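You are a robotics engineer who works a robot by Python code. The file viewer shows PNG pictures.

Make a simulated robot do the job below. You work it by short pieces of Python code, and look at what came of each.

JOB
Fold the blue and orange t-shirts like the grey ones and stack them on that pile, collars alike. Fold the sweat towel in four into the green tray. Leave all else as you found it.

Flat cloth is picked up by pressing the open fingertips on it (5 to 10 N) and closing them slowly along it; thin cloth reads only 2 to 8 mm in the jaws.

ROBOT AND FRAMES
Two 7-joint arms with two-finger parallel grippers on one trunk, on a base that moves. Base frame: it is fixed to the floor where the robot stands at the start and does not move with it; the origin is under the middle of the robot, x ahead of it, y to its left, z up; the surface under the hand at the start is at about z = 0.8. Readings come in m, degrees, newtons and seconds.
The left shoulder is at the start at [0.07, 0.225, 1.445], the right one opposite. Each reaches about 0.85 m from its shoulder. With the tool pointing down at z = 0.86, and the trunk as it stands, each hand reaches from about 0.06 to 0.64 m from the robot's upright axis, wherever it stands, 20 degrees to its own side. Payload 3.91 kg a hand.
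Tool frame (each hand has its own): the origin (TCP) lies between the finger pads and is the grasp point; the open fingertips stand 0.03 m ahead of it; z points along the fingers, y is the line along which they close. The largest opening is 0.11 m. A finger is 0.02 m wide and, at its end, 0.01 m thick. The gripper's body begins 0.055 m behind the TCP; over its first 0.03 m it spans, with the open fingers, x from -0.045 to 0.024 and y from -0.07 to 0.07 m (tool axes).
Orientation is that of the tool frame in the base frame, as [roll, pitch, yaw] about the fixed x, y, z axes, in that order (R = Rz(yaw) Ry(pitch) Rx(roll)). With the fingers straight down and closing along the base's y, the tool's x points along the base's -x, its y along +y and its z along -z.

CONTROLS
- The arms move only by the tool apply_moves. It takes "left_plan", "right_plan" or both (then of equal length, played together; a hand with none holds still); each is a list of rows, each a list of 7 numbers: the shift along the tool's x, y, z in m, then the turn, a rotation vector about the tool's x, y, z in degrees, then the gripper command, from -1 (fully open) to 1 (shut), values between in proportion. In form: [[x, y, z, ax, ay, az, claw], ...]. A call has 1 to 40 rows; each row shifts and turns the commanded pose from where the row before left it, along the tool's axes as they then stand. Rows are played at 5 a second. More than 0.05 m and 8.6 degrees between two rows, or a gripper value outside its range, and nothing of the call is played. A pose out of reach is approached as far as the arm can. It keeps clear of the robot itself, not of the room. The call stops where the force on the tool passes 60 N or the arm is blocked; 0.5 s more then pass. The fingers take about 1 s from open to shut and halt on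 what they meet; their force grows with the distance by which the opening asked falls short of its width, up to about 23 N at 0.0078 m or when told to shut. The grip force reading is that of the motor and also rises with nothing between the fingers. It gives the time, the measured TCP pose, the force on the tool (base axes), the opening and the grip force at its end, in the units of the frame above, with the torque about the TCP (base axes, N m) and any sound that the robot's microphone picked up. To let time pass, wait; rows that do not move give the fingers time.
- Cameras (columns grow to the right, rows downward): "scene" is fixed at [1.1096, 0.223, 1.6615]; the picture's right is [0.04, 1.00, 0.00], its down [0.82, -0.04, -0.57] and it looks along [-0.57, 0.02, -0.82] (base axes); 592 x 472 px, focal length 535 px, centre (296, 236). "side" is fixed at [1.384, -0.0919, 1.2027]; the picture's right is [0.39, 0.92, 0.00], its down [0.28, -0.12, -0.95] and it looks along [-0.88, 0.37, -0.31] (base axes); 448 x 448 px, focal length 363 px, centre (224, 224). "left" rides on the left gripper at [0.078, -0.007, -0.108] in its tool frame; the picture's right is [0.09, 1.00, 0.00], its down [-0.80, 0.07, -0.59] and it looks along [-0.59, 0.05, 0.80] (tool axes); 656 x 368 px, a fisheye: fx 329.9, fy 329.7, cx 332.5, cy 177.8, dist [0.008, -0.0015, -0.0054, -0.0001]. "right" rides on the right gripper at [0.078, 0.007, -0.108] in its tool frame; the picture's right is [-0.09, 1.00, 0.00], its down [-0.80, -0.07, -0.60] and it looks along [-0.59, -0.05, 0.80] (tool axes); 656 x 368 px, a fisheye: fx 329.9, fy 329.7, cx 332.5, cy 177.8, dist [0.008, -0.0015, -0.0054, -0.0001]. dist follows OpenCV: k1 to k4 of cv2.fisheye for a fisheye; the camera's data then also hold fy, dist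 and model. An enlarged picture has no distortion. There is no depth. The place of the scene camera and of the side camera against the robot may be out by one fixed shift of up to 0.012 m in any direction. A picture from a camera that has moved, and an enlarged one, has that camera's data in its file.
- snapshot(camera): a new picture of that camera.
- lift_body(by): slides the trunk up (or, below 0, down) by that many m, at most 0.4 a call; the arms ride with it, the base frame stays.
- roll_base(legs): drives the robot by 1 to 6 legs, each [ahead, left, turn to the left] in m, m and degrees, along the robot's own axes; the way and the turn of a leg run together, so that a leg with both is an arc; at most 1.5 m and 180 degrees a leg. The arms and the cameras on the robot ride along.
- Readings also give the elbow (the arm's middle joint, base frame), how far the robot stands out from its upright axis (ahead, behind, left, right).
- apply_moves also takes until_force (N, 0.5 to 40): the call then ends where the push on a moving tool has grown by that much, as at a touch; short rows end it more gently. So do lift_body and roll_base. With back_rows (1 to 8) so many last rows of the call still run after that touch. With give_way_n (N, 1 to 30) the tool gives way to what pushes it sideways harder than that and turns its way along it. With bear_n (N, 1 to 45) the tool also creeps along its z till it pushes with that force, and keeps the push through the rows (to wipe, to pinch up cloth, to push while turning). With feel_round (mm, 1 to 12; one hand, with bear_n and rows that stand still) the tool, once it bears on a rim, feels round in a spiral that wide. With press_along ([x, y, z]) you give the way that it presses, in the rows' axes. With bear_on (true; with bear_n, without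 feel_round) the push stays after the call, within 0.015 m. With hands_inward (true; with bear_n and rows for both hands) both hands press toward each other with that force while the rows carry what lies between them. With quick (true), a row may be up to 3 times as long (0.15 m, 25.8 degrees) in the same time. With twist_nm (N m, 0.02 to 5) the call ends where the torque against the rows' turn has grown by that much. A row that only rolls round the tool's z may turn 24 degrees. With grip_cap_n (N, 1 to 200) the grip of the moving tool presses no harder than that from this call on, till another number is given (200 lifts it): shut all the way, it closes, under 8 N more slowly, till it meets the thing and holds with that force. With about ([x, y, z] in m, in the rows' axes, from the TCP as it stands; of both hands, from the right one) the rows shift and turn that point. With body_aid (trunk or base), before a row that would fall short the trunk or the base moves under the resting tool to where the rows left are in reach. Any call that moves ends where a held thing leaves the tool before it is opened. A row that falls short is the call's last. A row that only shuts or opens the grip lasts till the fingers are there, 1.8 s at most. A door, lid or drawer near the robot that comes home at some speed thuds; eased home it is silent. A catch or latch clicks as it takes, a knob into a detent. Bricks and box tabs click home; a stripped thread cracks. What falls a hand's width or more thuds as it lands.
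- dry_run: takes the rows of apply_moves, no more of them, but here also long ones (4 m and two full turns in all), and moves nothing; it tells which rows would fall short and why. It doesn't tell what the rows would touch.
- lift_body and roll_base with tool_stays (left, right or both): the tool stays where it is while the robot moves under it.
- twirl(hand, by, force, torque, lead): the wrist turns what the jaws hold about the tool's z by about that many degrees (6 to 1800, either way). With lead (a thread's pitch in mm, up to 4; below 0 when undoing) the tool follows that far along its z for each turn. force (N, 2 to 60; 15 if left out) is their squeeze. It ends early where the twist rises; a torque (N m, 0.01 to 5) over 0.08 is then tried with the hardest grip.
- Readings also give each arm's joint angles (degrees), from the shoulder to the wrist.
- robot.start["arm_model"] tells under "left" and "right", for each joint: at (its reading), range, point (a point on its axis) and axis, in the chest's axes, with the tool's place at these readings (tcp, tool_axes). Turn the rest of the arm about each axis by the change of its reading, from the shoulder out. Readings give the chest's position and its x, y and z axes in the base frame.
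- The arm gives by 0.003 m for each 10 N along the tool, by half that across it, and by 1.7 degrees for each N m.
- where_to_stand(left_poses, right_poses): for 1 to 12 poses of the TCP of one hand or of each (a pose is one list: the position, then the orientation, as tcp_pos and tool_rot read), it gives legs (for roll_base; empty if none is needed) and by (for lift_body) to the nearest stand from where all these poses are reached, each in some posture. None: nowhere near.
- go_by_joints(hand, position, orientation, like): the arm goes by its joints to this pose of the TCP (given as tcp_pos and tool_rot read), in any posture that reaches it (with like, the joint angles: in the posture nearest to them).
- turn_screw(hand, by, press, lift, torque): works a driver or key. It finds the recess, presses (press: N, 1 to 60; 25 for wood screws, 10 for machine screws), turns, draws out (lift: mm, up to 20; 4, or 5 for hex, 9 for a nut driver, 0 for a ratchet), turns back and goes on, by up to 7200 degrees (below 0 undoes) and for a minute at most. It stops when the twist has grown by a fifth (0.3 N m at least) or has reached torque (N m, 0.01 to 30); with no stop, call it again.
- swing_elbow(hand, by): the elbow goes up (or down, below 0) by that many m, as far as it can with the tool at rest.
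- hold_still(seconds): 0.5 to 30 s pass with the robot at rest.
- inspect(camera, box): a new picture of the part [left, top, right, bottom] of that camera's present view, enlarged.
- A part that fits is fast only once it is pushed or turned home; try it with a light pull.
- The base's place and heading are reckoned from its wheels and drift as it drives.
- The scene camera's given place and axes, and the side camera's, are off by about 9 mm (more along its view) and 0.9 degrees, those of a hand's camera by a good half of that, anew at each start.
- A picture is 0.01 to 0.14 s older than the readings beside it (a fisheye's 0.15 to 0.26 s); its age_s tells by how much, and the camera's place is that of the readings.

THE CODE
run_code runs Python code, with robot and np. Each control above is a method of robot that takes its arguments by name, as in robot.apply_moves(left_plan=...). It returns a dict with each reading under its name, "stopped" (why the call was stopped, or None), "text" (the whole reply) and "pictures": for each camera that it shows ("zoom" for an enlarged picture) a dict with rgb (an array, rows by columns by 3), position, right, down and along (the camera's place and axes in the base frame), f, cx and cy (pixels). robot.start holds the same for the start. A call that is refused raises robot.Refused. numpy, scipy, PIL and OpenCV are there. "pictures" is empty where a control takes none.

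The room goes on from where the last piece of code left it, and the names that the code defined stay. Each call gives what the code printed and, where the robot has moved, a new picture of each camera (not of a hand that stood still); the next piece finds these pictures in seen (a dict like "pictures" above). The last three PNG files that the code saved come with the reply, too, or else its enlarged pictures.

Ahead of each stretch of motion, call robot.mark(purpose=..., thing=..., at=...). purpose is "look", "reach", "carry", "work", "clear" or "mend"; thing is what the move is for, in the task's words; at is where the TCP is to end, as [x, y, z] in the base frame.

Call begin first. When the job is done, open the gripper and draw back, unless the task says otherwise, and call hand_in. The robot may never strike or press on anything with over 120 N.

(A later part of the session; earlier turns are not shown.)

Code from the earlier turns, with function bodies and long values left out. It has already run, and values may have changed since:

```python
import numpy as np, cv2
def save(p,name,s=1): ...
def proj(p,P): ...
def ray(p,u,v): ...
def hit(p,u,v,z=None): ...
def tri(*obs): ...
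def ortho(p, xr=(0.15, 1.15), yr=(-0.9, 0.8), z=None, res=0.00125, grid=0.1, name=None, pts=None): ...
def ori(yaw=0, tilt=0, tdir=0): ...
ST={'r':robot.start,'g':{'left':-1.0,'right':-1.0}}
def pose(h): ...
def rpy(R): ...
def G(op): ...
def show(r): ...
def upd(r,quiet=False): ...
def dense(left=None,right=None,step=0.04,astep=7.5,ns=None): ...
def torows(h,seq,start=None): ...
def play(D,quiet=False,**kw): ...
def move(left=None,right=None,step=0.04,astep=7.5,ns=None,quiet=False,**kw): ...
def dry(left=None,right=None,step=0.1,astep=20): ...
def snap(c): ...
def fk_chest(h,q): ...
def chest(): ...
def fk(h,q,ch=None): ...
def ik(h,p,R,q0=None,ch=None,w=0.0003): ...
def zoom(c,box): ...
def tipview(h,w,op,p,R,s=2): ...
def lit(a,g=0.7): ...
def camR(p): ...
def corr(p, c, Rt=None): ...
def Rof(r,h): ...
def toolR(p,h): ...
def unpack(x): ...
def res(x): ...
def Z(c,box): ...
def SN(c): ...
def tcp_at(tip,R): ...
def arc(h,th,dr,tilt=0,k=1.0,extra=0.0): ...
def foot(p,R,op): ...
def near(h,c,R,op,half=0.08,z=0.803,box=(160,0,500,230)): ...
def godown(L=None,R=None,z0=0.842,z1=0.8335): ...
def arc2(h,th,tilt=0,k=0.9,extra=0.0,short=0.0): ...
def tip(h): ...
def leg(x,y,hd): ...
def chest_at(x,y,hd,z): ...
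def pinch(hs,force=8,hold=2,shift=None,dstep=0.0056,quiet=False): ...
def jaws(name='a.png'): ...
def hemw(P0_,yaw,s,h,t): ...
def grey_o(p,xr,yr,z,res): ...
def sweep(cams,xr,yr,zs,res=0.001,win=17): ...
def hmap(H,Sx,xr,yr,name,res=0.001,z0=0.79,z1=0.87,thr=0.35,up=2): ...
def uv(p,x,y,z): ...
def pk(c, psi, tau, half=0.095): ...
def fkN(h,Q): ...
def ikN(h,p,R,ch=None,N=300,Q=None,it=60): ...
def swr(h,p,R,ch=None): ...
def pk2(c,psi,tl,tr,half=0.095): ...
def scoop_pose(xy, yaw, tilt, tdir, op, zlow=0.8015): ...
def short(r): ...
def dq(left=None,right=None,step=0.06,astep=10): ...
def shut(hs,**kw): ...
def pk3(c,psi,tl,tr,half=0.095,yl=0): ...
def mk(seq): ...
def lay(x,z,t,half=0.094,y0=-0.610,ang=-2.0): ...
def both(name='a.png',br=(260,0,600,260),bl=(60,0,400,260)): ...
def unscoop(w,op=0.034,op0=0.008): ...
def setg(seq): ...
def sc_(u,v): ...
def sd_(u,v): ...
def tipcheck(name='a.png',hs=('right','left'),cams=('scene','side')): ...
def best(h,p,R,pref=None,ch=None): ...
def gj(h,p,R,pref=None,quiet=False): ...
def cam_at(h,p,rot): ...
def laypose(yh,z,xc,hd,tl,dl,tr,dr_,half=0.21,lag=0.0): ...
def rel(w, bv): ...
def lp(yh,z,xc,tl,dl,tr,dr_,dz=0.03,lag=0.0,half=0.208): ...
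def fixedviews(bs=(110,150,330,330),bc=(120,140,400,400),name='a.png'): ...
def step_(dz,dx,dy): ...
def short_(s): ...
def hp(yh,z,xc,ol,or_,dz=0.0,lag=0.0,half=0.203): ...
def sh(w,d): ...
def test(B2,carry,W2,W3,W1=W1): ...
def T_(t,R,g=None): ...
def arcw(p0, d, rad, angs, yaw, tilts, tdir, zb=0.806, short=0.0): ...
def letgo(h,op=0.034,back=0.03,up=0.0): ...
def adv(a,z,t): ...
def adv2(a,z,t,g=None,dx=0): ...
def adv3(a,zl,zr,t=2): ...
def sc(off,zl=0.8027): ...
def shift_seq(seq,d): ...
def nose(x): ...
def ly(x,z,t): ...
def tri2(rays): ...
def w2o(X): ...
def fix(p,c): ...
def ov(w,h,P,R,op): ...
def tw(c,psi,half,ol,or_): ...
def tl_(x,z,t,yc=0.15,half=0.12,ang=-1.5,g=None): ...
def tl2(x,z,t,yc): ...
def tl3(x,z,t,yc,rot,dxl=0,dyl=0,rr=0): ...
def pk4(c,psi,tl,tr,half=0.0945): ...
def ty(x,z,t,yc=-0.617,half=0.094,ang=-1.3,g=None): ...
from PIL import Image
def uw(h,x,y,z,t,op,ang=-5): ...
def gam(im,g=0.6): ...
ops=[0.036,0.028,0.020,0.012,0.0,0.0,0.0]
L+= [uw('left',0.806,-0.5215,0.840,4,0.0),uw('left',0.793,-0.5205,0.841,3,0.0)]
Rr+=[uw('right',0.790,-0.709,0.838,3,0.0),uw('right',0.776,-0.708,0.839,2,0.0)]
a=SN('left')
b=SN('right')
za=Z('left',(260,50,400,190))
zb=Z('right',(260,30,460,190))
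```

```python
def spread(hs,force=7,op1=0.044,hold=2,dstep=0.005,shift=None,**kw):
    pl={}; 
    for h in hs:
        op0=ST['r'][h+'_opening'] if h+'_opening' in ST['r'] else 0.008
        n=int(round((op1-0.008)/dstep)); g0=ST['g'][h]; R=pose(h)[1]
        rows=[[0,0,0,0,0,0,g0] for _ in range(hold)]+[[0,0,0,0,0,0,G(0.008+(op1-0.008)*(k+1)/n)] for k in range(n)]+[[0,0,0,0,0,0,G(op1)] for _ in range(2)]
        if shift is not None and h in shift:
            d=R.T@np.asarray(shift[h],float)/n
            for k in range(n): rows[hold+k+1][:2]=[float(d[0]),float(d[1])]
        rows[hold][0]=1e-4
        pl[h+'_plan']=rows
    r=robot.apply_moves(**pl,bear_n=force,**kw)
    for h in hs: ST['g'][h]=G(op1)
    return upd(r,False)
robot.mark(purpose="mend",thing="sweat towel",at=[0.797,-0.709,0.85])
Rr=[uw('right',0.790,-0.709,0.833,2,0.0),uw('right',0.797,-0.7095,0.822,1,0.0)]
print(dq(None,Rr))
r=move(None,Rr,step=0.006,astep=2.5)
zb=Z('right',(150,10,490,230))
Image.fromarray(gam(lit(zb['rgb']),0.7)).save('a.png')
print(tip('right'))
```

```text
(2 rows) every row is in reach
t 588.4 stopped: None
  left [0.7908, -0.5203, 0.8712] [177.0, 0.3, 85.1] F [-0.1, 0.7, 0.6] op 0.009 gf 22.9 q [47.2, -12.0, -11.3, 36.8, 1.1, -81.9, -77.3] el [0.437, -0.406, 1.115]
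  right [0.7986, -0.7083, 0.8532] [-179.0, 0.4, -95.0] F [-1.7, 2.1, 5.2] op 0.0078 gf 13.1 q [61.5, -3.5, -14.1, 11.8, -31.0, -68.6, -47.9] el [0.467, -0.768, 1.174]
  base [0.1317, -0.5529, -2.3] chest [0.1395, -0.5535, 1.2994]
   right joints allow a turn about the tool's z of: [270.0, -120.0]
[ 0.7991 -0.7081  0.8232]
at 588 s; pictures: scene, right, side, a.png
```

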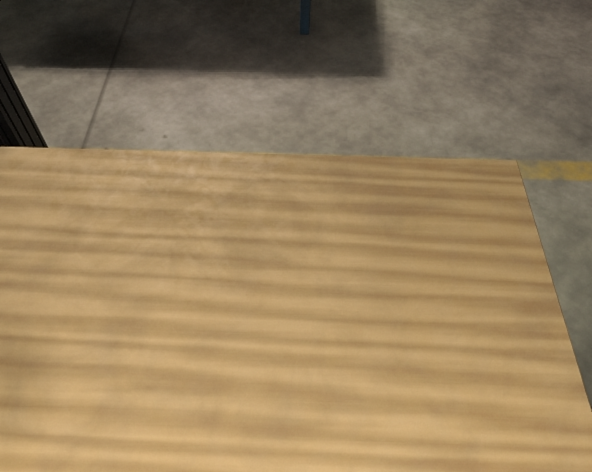

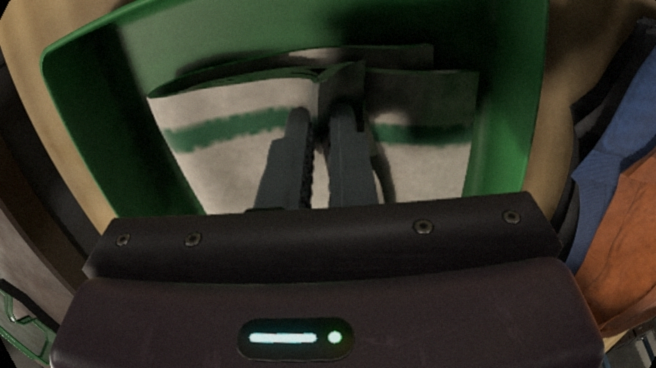

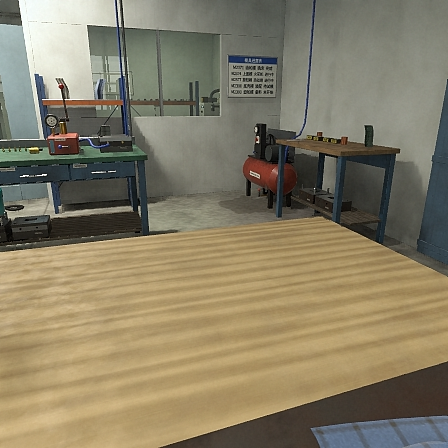

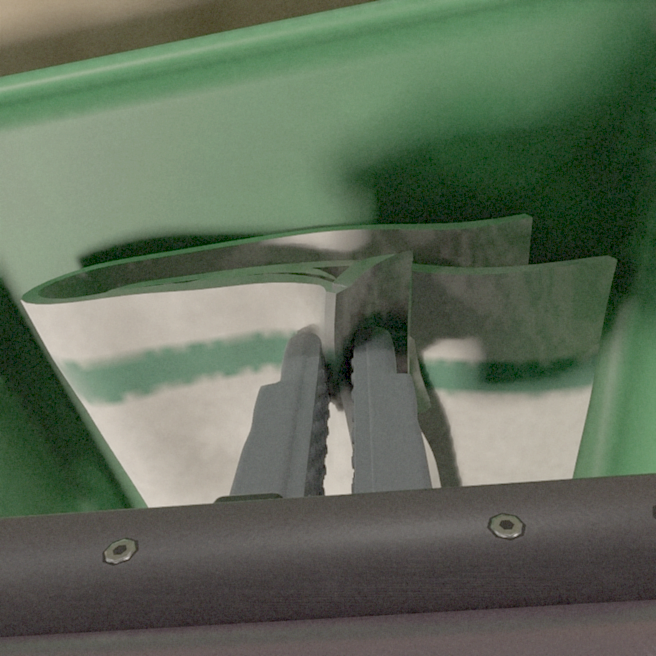

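```python
r=spread(['right'],force=8,op1=0.046,shift={'right':[-0.005,0,0]},bear_on=True)
print(tip('right'))
za=Z('left',(160,20,500,240)); zb=Z('right',(140,10,480,230))
Image.fromarray(gam(lit(np.hstack([za['rgb'],zb['rgb']])),0.8)).save('a.png')
```

```text
t 591.1 stopped: None
  left [0.7909, -0.5198, 0.8711] [177.0, 0.3, 85.2] F [-0.1, 0.7, 0.2] op 0.009 gf 22.7 q [47.2, -11.9, -11.3, 36.7, 1.1, -81.8, -77.3] el [0.437, -0.405, 1.115]
  right [0.7955, -0.7085, 0.8478] [-179.0, 0.3, -94.9] F [1.1, 1.1, 6.5] op 0.046 gf 0.0 q [60.8, -3.3, -14.9, 12.2, -31.8, -68.0, -46.9] el [0.466, -0.769, 1.171]
  base [0.1318, -0.5529, -2.3] chest [0.1394, -0.5532, 1.2994]
   right joints allow a turn about the tool's z of: [280.0, -120.0]
[ 0.796  -0.7084  0.8178]
at 591 s; pictures: scene, right, side, a.png
```

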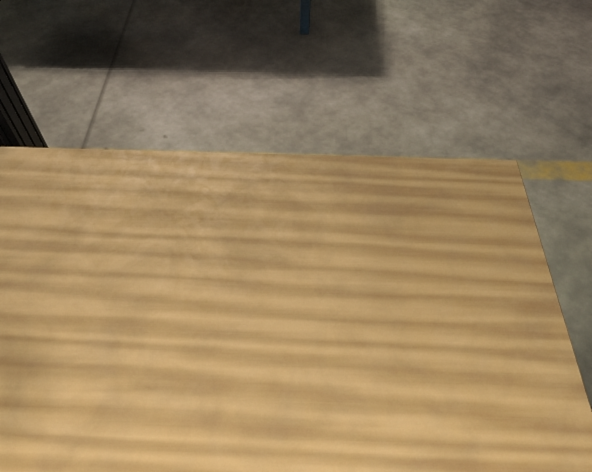

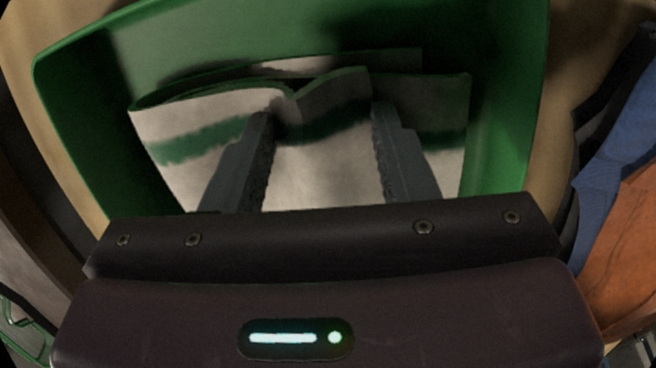

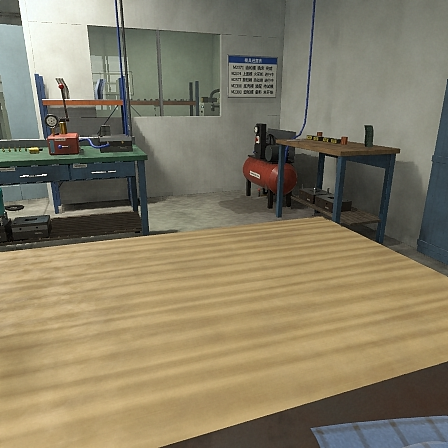

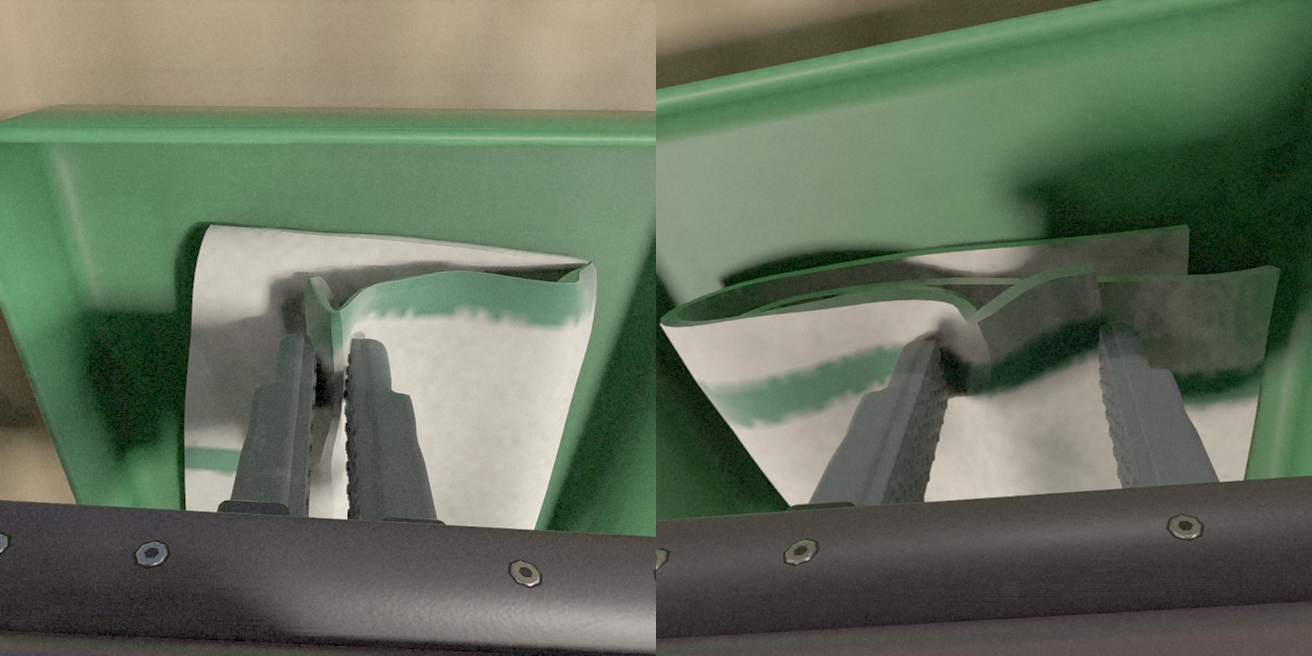

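```python
a=SN('left');b=SN('right')
Image.fromarray(gam(lit(np.vstack([a['rgb'],b['rgb']])),0.7)).resize((1312,1472),Image.BICUBIC).save('a.png')
for nm,p,pts in (('R',b,[(471,73,0.811),(421,47,0.807),(461,190,0.811),(128,110,0.83),(175,205,0.83),(368,66,0.818),(296,97,0.828)]),):
    for u,v,z in pts: print(nm,(u,v,z),np.round(hit(p,u,v,z),4))
zb=Z('right',(240,30,440,215))
Image.fromarray(gam(lit(zb['rgb']),0.6)).save('b.png')
```

```text
R (471, 73, 0.811) [ 0.7197 -0.7219  0.811 ]
R (421, 47, 0.807) [ 0.7432 -0.7359  0.807 ]
R (461, 190, 0.811) [ 0.722  -0.6485  0.811 ]
R (128, 110, 0.83) [ 0.8846 -0.7411  0.83  ]
R (175, 205, 0.83) [ 0.8862 -0.6795  0.83  ]
R (368, 66, 0.818) [ 0.7696 -0.7333  0.818 ]
R (296, 97, 0.828) [ 0.8019 -0.7279  0.828 ]
at 591 s; pictures: a.png, b.png
```

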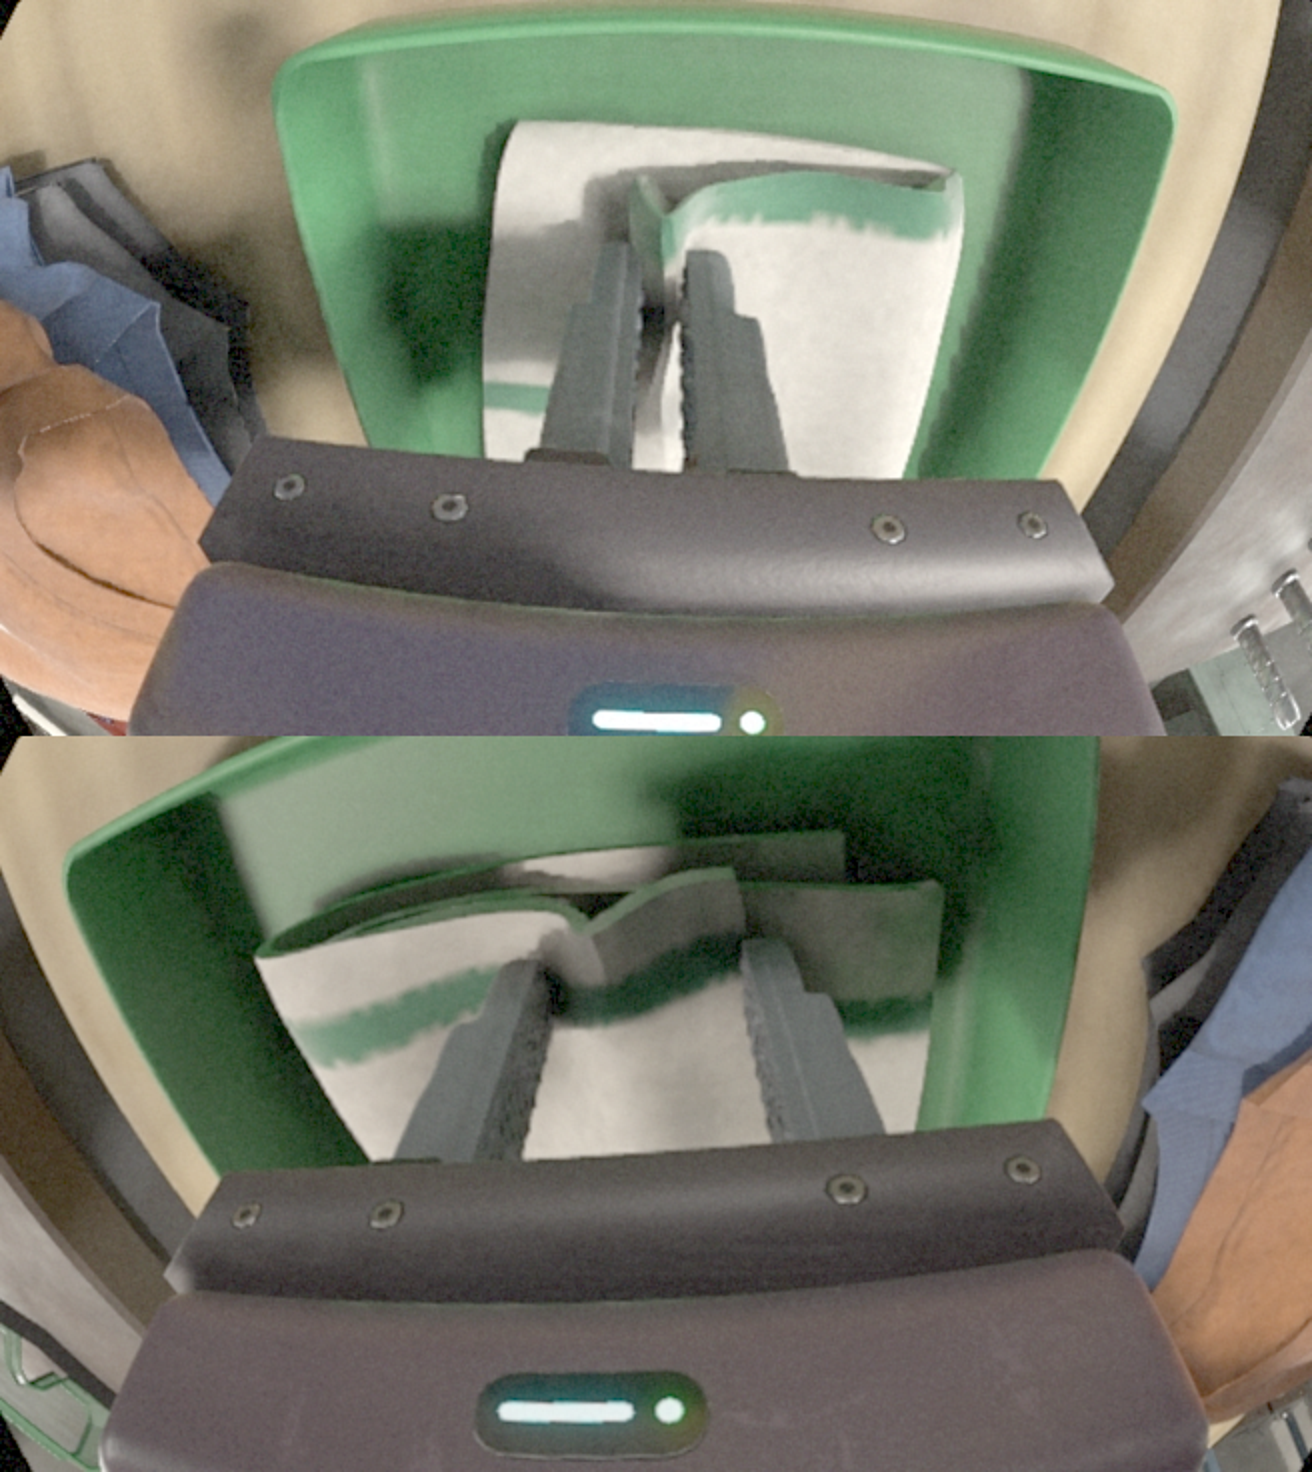

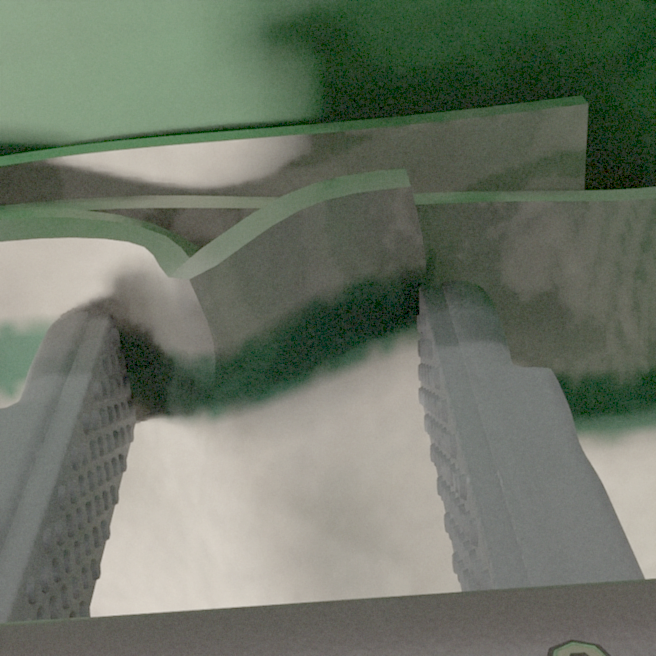

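```python
robot.mark(purpose="mend",thing="sweat towel",at=[0.793,-0.52,0.85])
L=[uw('left',0.779,-0.519,0.842,2,0.0),uw('left',0.779,-0.519,0.835,2,0.0),uw('left',0.788,-0.520,0.829,1.5,0.0),uw('left',0.794,-0.5205,0.821,1,0.0)]
print(dq(L,None))
r=move(L,None,step=0.006,astep=2.5)
print(tip('left'))
za=Z('left',(200,20,520,240))
Image.fromarray(gam(lit(za['rgb']),0.8)).save('a.png')
```

```text
(4 rows) every row is in reach
t 593.2 stopped: None
  left [0.7942, -0.5214, 0.8532] [179.1, -0.5, 84.7] F [-2.8, 1.5, 7.6] op 0.0092 gf 23.5 q [55.4, -13.3, -9.9, 19.9, 0.3, -75.3, -76.8] el [0.46, -0.413, 1.15]
  right [0.7951, -0.7088, 0.8477] [-178.8, 0.4, -94.9] F [1.0, 2.0, 6.1] op 0.0462 gf 0.0 q [60.8, -3.3, -14.8, 12.1, -31.5, -67.8, -47.2] el [0.466, -0.768, 1.171]
  base [0.1317, -0.5529, -2.3] chest [0.1383, -0.5533, 1.2995]
   left joints allow a turn about the tool's z of: [110.0, -260.0]
[ 0.7947 -0.5212  0.8232]
at 593 s; pictures: scene, left, side, a.png
```

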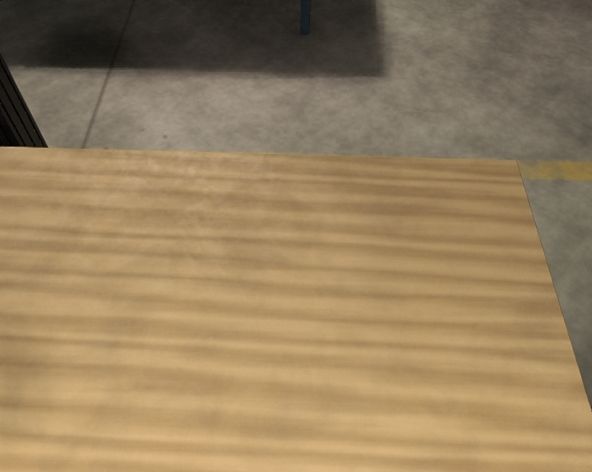

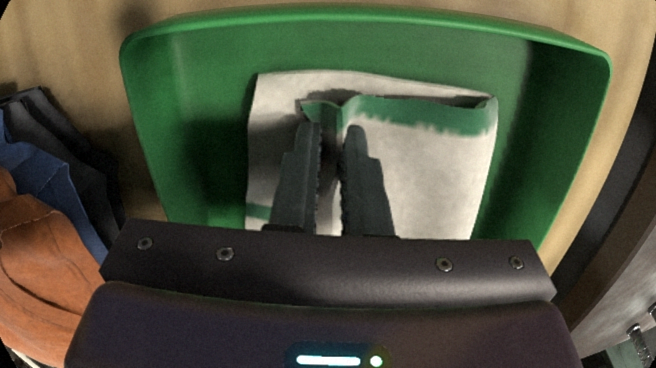

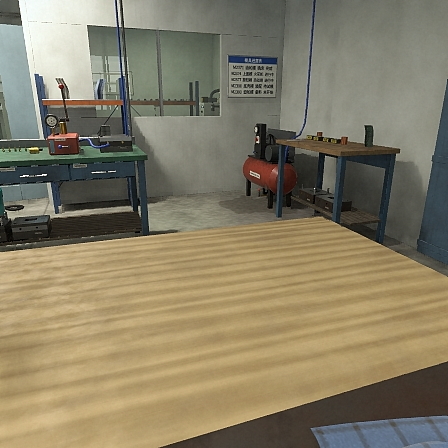

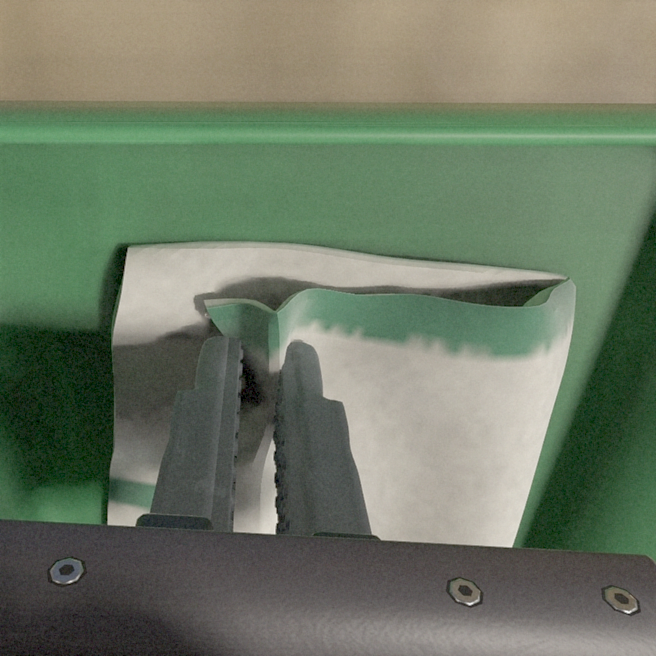

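```python
r=spread(['left'],force=8,op1=0.046,shift={'left':[-0.008,0,0]})
print(tip('left'))
za=Z('left',(180,20,520,240)); zb=Z('right',(140,10,480,230))
Image.fromarray(gam(lit(np.hstack([za['rgb'],zb['rgb']])),0.8)).save('a.png')
```

```text
t 596.0 stopped: None
  left [0.7881, -0.5209, 0.847] [178.6, 0.0, 84.7] F [0.2, 2.3, 7.4] op 0.0462 gf 0.4 q [51.2, -12.7, -10.4, 26.0, 0.1, -76.7, -76.8] el [0.449, -0.409, 1.132]
  right [0.7954, -0.7086, 0.847] [-178.8, 0.3, -95.0] F [1.0, 0.8, 7.8] op 0.0462 gf 0.1 q [60.9, -3.5, -14.9, 11.8, -30.9, -67.7, -47.7] el [0.466, -0.768, 1.171]
  base [0.1318, -0.5529, -2.3] chest [0.1384, -0.5534, 1.2995]
   left joints allow a turn about the tool's z of: [120.0, -270.0]
[ 0.7888 -0.521   0.817 ]
at 596 s; pictures: scene, left, side, a.png
```

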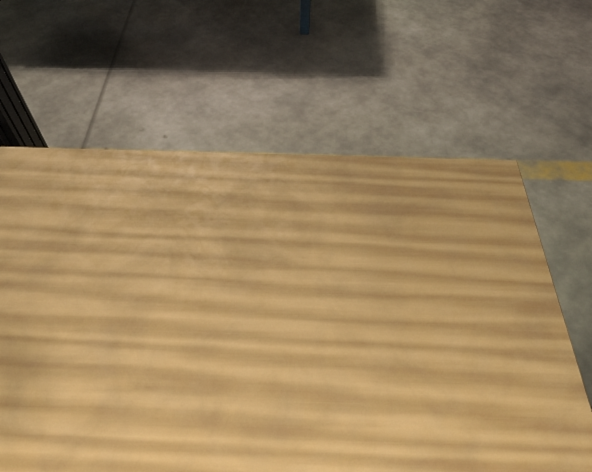

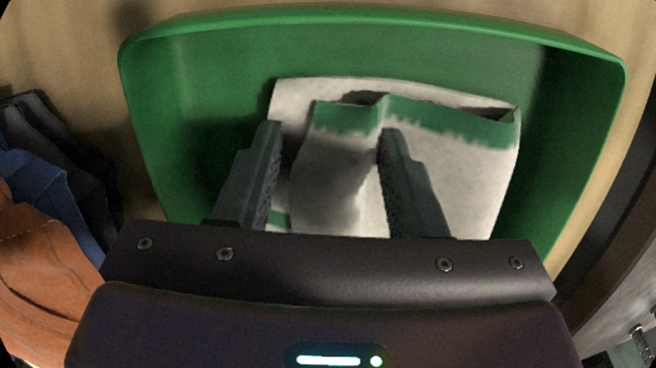

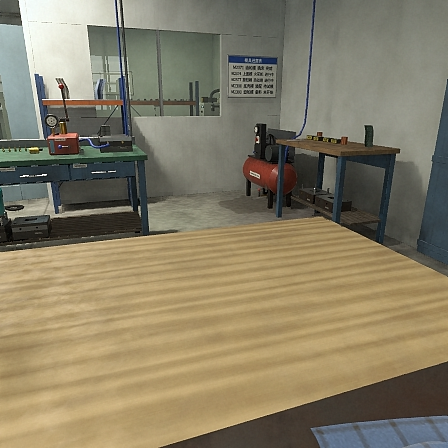

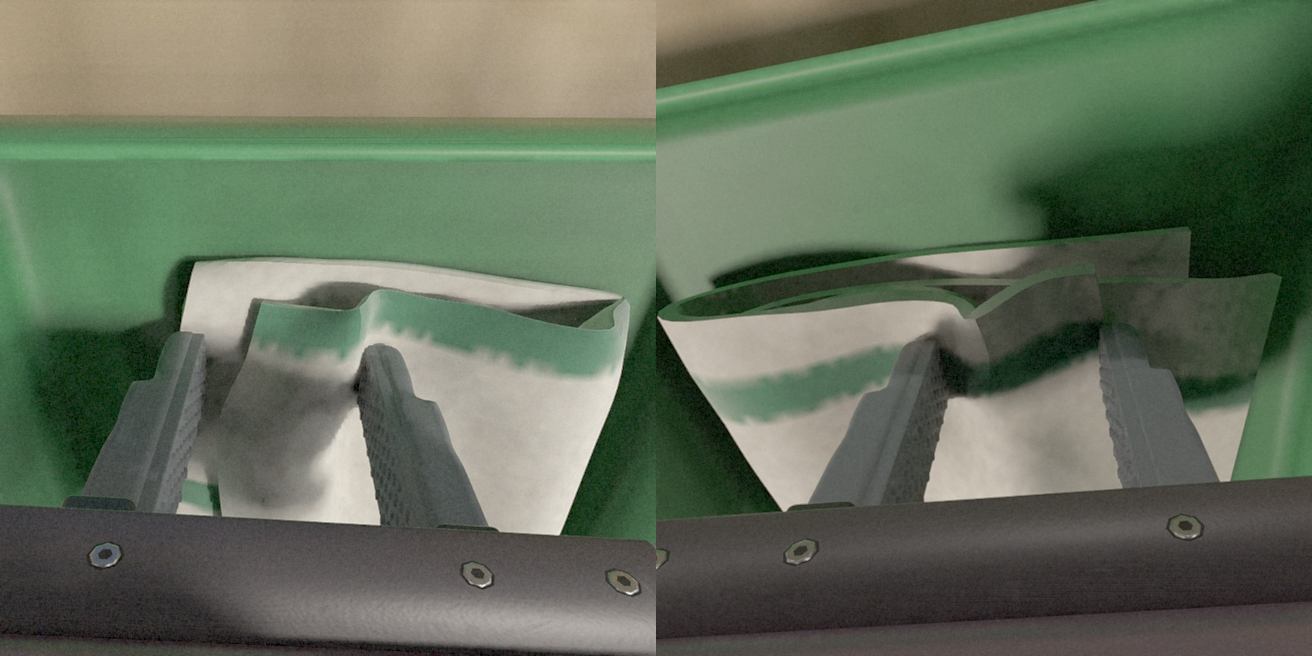

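```python
robot.mark(purpose="clear",thing="sweat towel",at=[0.788,-0.615,0.93])
tl=tip('left');tr=tip('right')
L=[uw('left',tl[0],tl[1],0.835,1.5,0.046),uw('left',tl[0],tl[1],0.90,2,0.046)]
Rr=[uw('right',tr[0],tr[1],0.835,1.2,0.046),uw('right',tr[0],tr[1],0.90,2,0.046)]
r=move(L,Rr,step=[0.01,0.025])
a=SN('left');b=SN('right')
za=Z('left',(200,0,500,200)); zb=Z('right',(150,0,450,200))
Image.fromarray(gam(lit(np.hstack([za['rgb'],zb['rgb']])),0.8)).save('a.png')
oa=ortho(a,(0.68,0.95),(-0.80,-0.43),0.818,0.0005,0.05); ob=ortho(b,(0.68,0.95),(-0.80,-0.43),0.818,0.0005,0.05)
Image.fromarray(gam(lit(np.vstack([oa,ob])),0.8)).save('b.png')
```

```text
t 598.0 stopped: None
  left [0.7863, -0.5217, 0.9279] [178.7, -0.5, 85.1] F [0.3, 0.5, -0.2] op 0.0462 gf 0.0 q [46.5, -11.8, -12.1, 47.0, 0.0, -93.2, -75.8] el [0.435, -0.405, 1.112]
  right [0.7928, -0.7093, 0.927] [-178.6, 0.2, -95.0] F [-1.4, 0.7, -0.6] op 0.0462 gf 0.1 q [54.3, -2.4, -4.0, 35.9, -49.0, -87.7, -33.9] el [0.45, -0.776, 1.141]
  base [0.1317, -0.5529, -2.3] chest [0.1403, -0.5536, 1.2997]
   left joints allow a turn about the tool's z of: [150.0, -80.0] | right joints allow a turn about the tool's z of: [310.0, -160.0]
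at 598 s; pictures: scene, right, left, side, a.png, b.png
```

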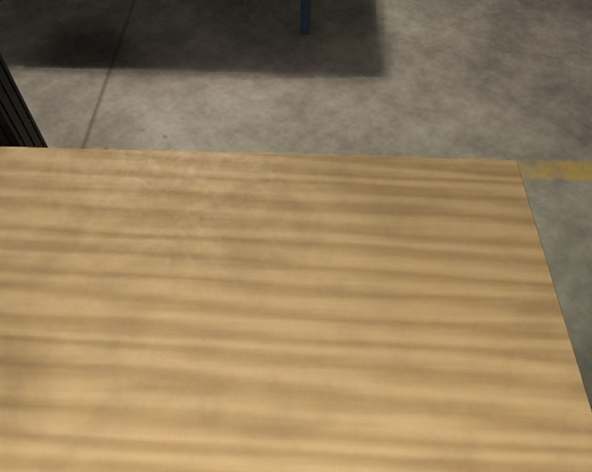

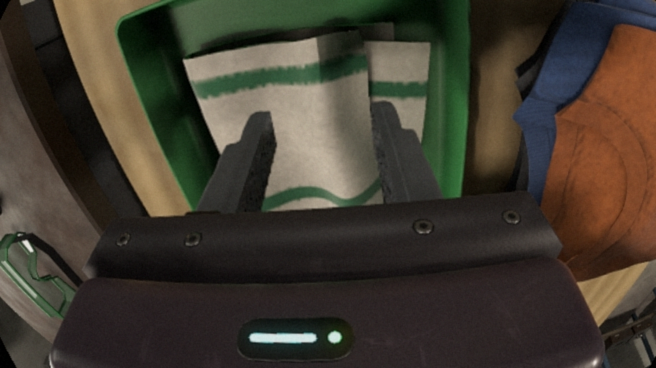

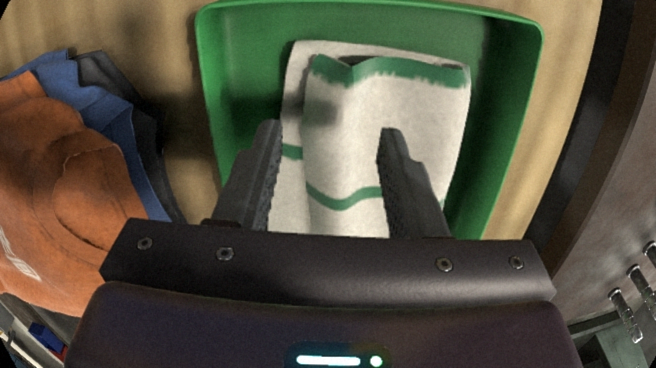

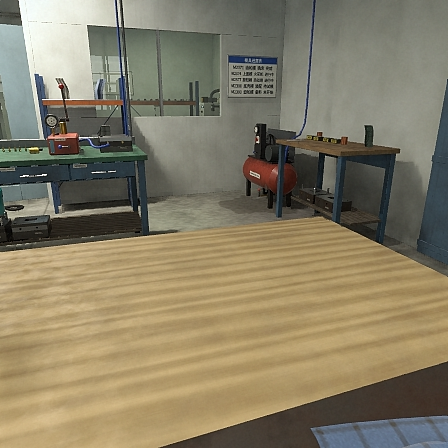

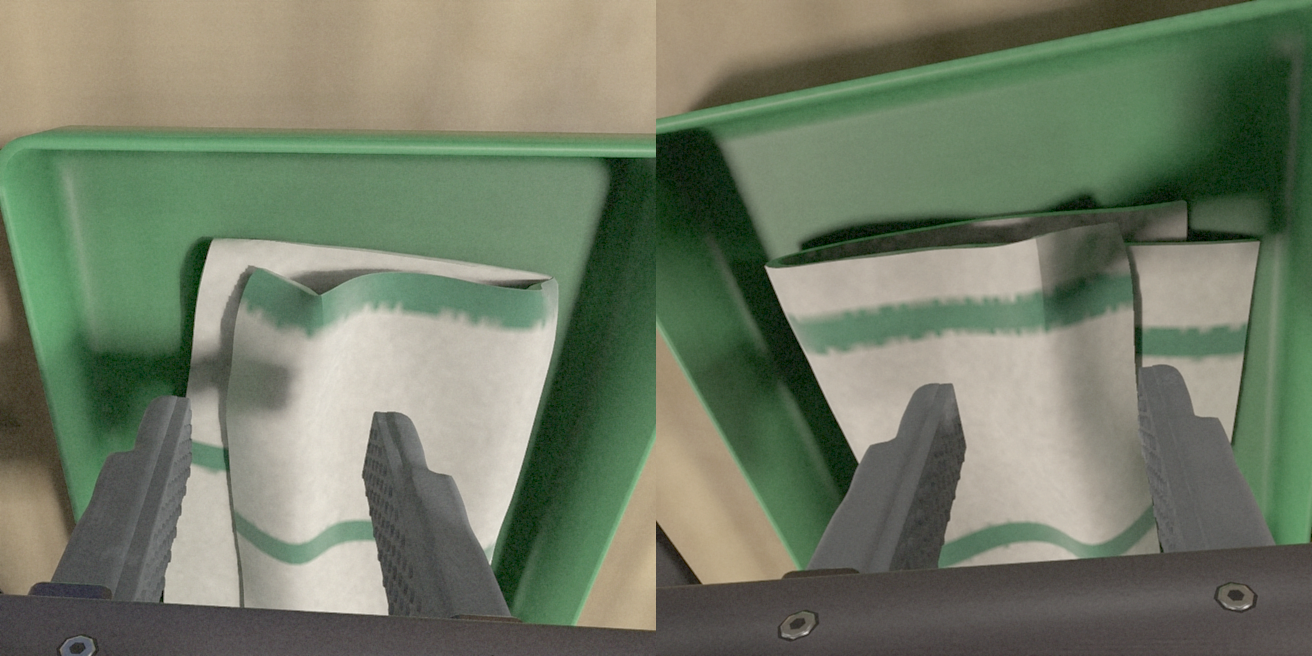

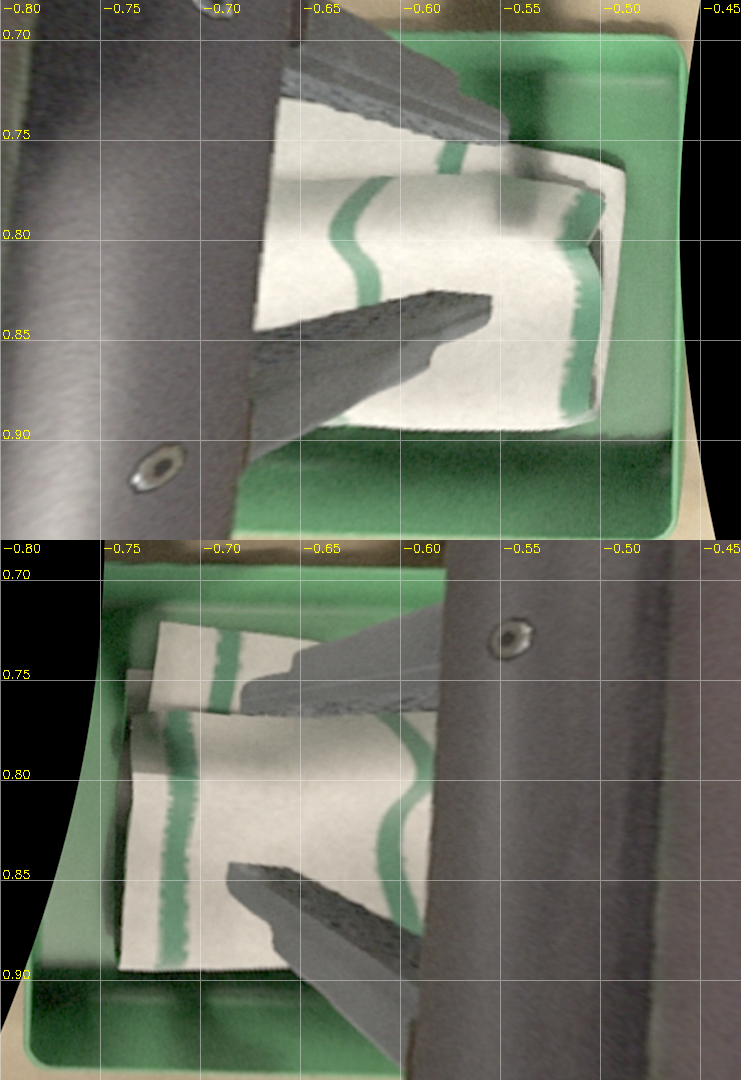

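```python
za=Z('left',(270,130,420,240)); zb=Z('right',(250,130,400,230))
Image.fromarray(gam(lit(np.hstack([za['rgb'],zb['rgb']])),0.8)).save('a.png')
za2=Z('left',(280,25,490,125)); zb2=Z('right',(170,10,450,110))
Image.fromarray(gam(lit(np.hstack([za2['rgb'],zb2['rgb']])),0.7)).save('b.png')
print(za['rgb'].shape,za2['rgb'].shape)
```

```text
(656, 656, 3) (656, 656, 3)
at 598 s; pictures: a.png, b.png
```

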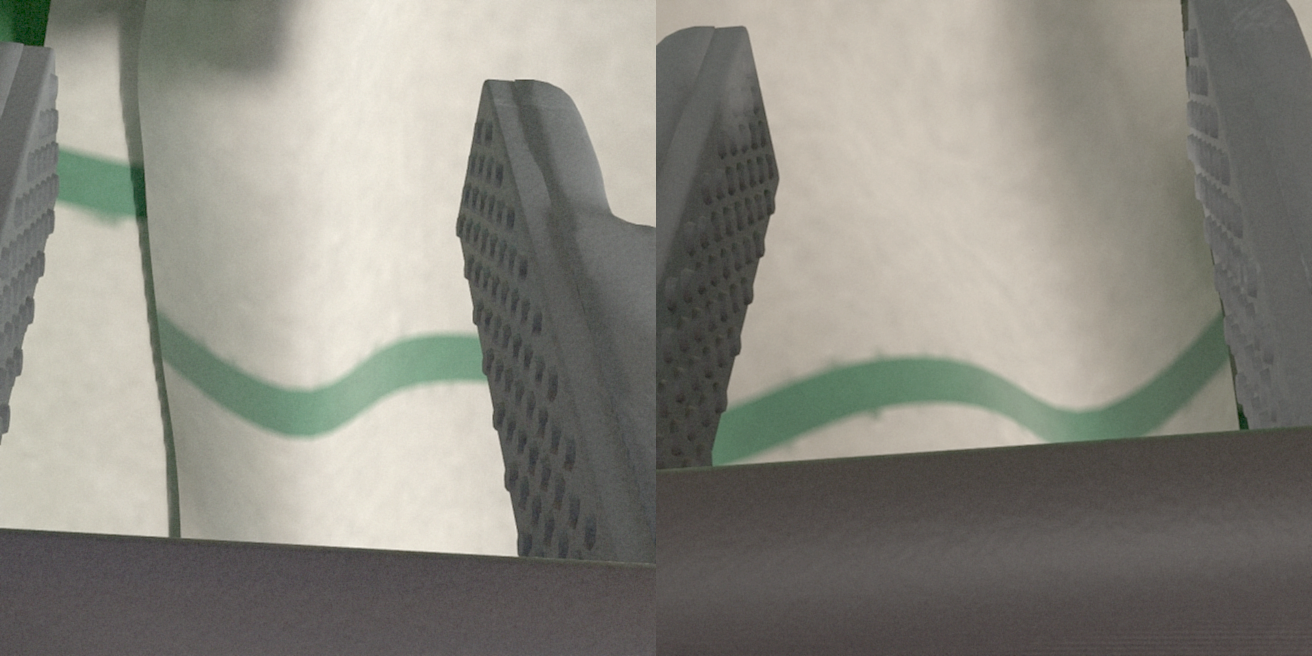

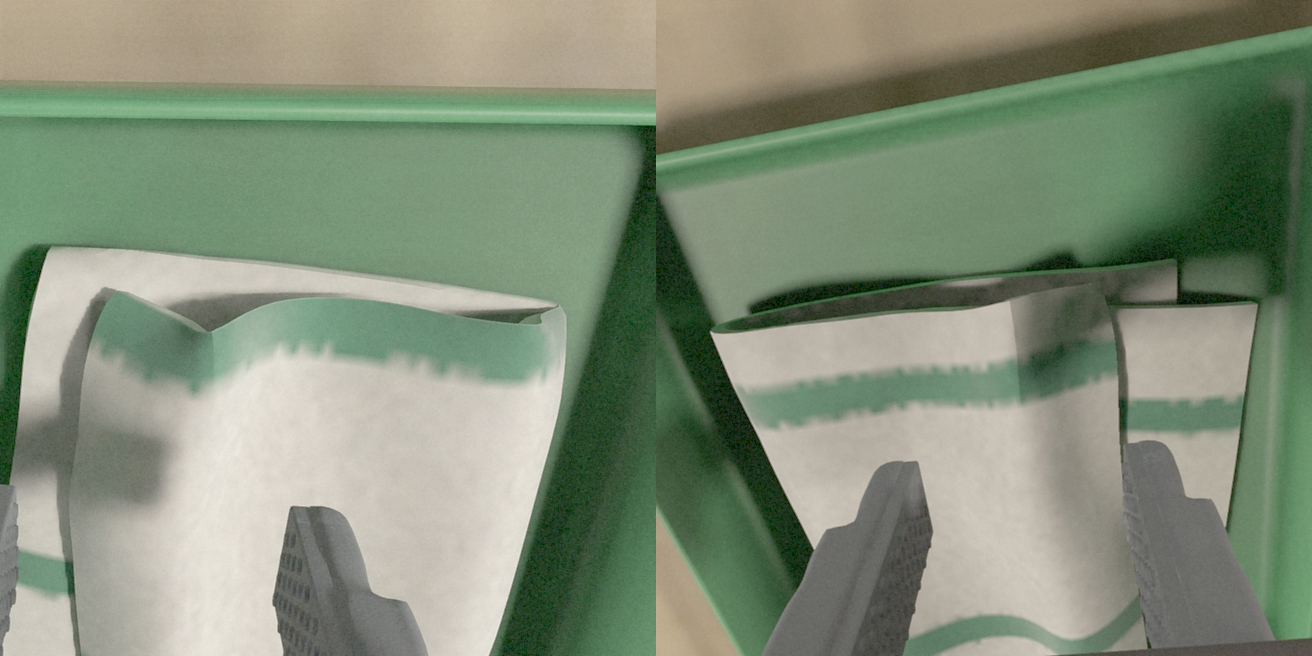

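```python
for nm,l,r_ in (('ridge',(300,412),(429,432)),('trough',(450,356),(290,380)),('edge',(160,340),(566,332))):
    print(nm,tri((za,*l),(zb,*r_)))
for nm,p,u,v,z in (('L ridge end',za2,212,332,0.832),('L flap corner',za2,118,290,0.818),('L low corner',za2,48,247,0.811),('R top corner',zb2,1102-656,283,0.818),('R lowest',zb2,1176-656,260,0.807),('R second',zb2,1258-656,303,0.811),('R bend',zb2,712-656,333,0.825),('L bend',za2,560,306,0.82)):
    print(nm,np.round(hit(p,u,v,z),4))
```

```text
ridge (array([ 0.7944, -0.6081,  0.8429]), [0.000189240913684526, 0.00018924091368455352])
trough (array([ 0.8229, -0.6096,  0.8249]), [0.0016050323973463624, 0.0016050323973462993])
edge (array([ 0.7675, -0.6089,  0.8193]), [0.0006539461815854238, 0.0006539461815853673])
L ridge end [ 0.8031 -0.5028  0.832 ]
L flap corner [ 0.7818 -0.4969  0.818 ]
L low corner [ 0.7654 -0.4888  0.811 ]
R top corner [ 0.767  -0.7338  0.818 ]
R lowest [ 0.743  -0.7342  0.807 ]
R second [ 0.7184 -0.718   0.811 ]
R bend [ 0.8897 -0.7417  0.825 ]
L bend [ 0.8872 -0.5012  0.82  ]
at 598 s; pictures: none, as the robot has not moved
```

```python
robot.mark(purpose="mend",thing="sweat towel",at=[0.80,-0.605,0.85])
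L=[uw('left',0.802,-0.522,0.85,3,0.030,-2),uw('left',0.802,-0.522,0.836,3,0.030,-2),uw('left',0.801,-0.522,0.820,3,0.032,-2)]
Rr=[uw('right',0.801,-0.690,0.85,3,0.046,-2),uw('right',0.801,-0.690,0.836,3,0.046,-2),uw('right',0.801,-0.690,0.823,3,0.046,-2)]
print(dq(L,Rr))
r=move(L,Rr,step=[0.02,0.01,0.006])
print(tip('left'),tip('right'))
za=Z('left',(180,20,520,240)); zb=Z('right',(140,10,480,230))
Image.fromarray(gam(lit(np.hstack([za['rgb'],zb['rgb']])),0.8)).save('a.png')
```

```text
(3 rows) every row is in reach
t 600.7 stopped: None
  left [0.8017, -0.523, 0.8501] [176.7, 0.3, 87.9] F [-0.7, 0.5, 6.9] op 0.0302 gf 0.1 q [55.1, -13.2, -9.9, 19.9, 0.1, -72.6, -73.6] el [0.459, -0.412, 1.149]
  right [0.7996, -0.6902, 0.8526] [-176.9, -0.3, -92.3] F [0.4, 0.5, 3.7] op 0.0462 gf 0.0 q [58.3, -4.3, -16.4, 17.6, -31.3, -69.1, -47.4] el [0.46, -0.763, 1.159]
  base [0.1317, -0.5529, -2.3] chest [0.1394, -0.5534, 1.2997]
   left joints allow a turn about the tool's z of: [110.0, -260.0] | right joints allow a turn about the tool's z of: [280.0, -120.0]
[ 0.8034 -0.5232  0.8202] [ 0.8012 -0.6904  0.8226]
at 601 s; pictures: scene, right, left, side, a.png
```

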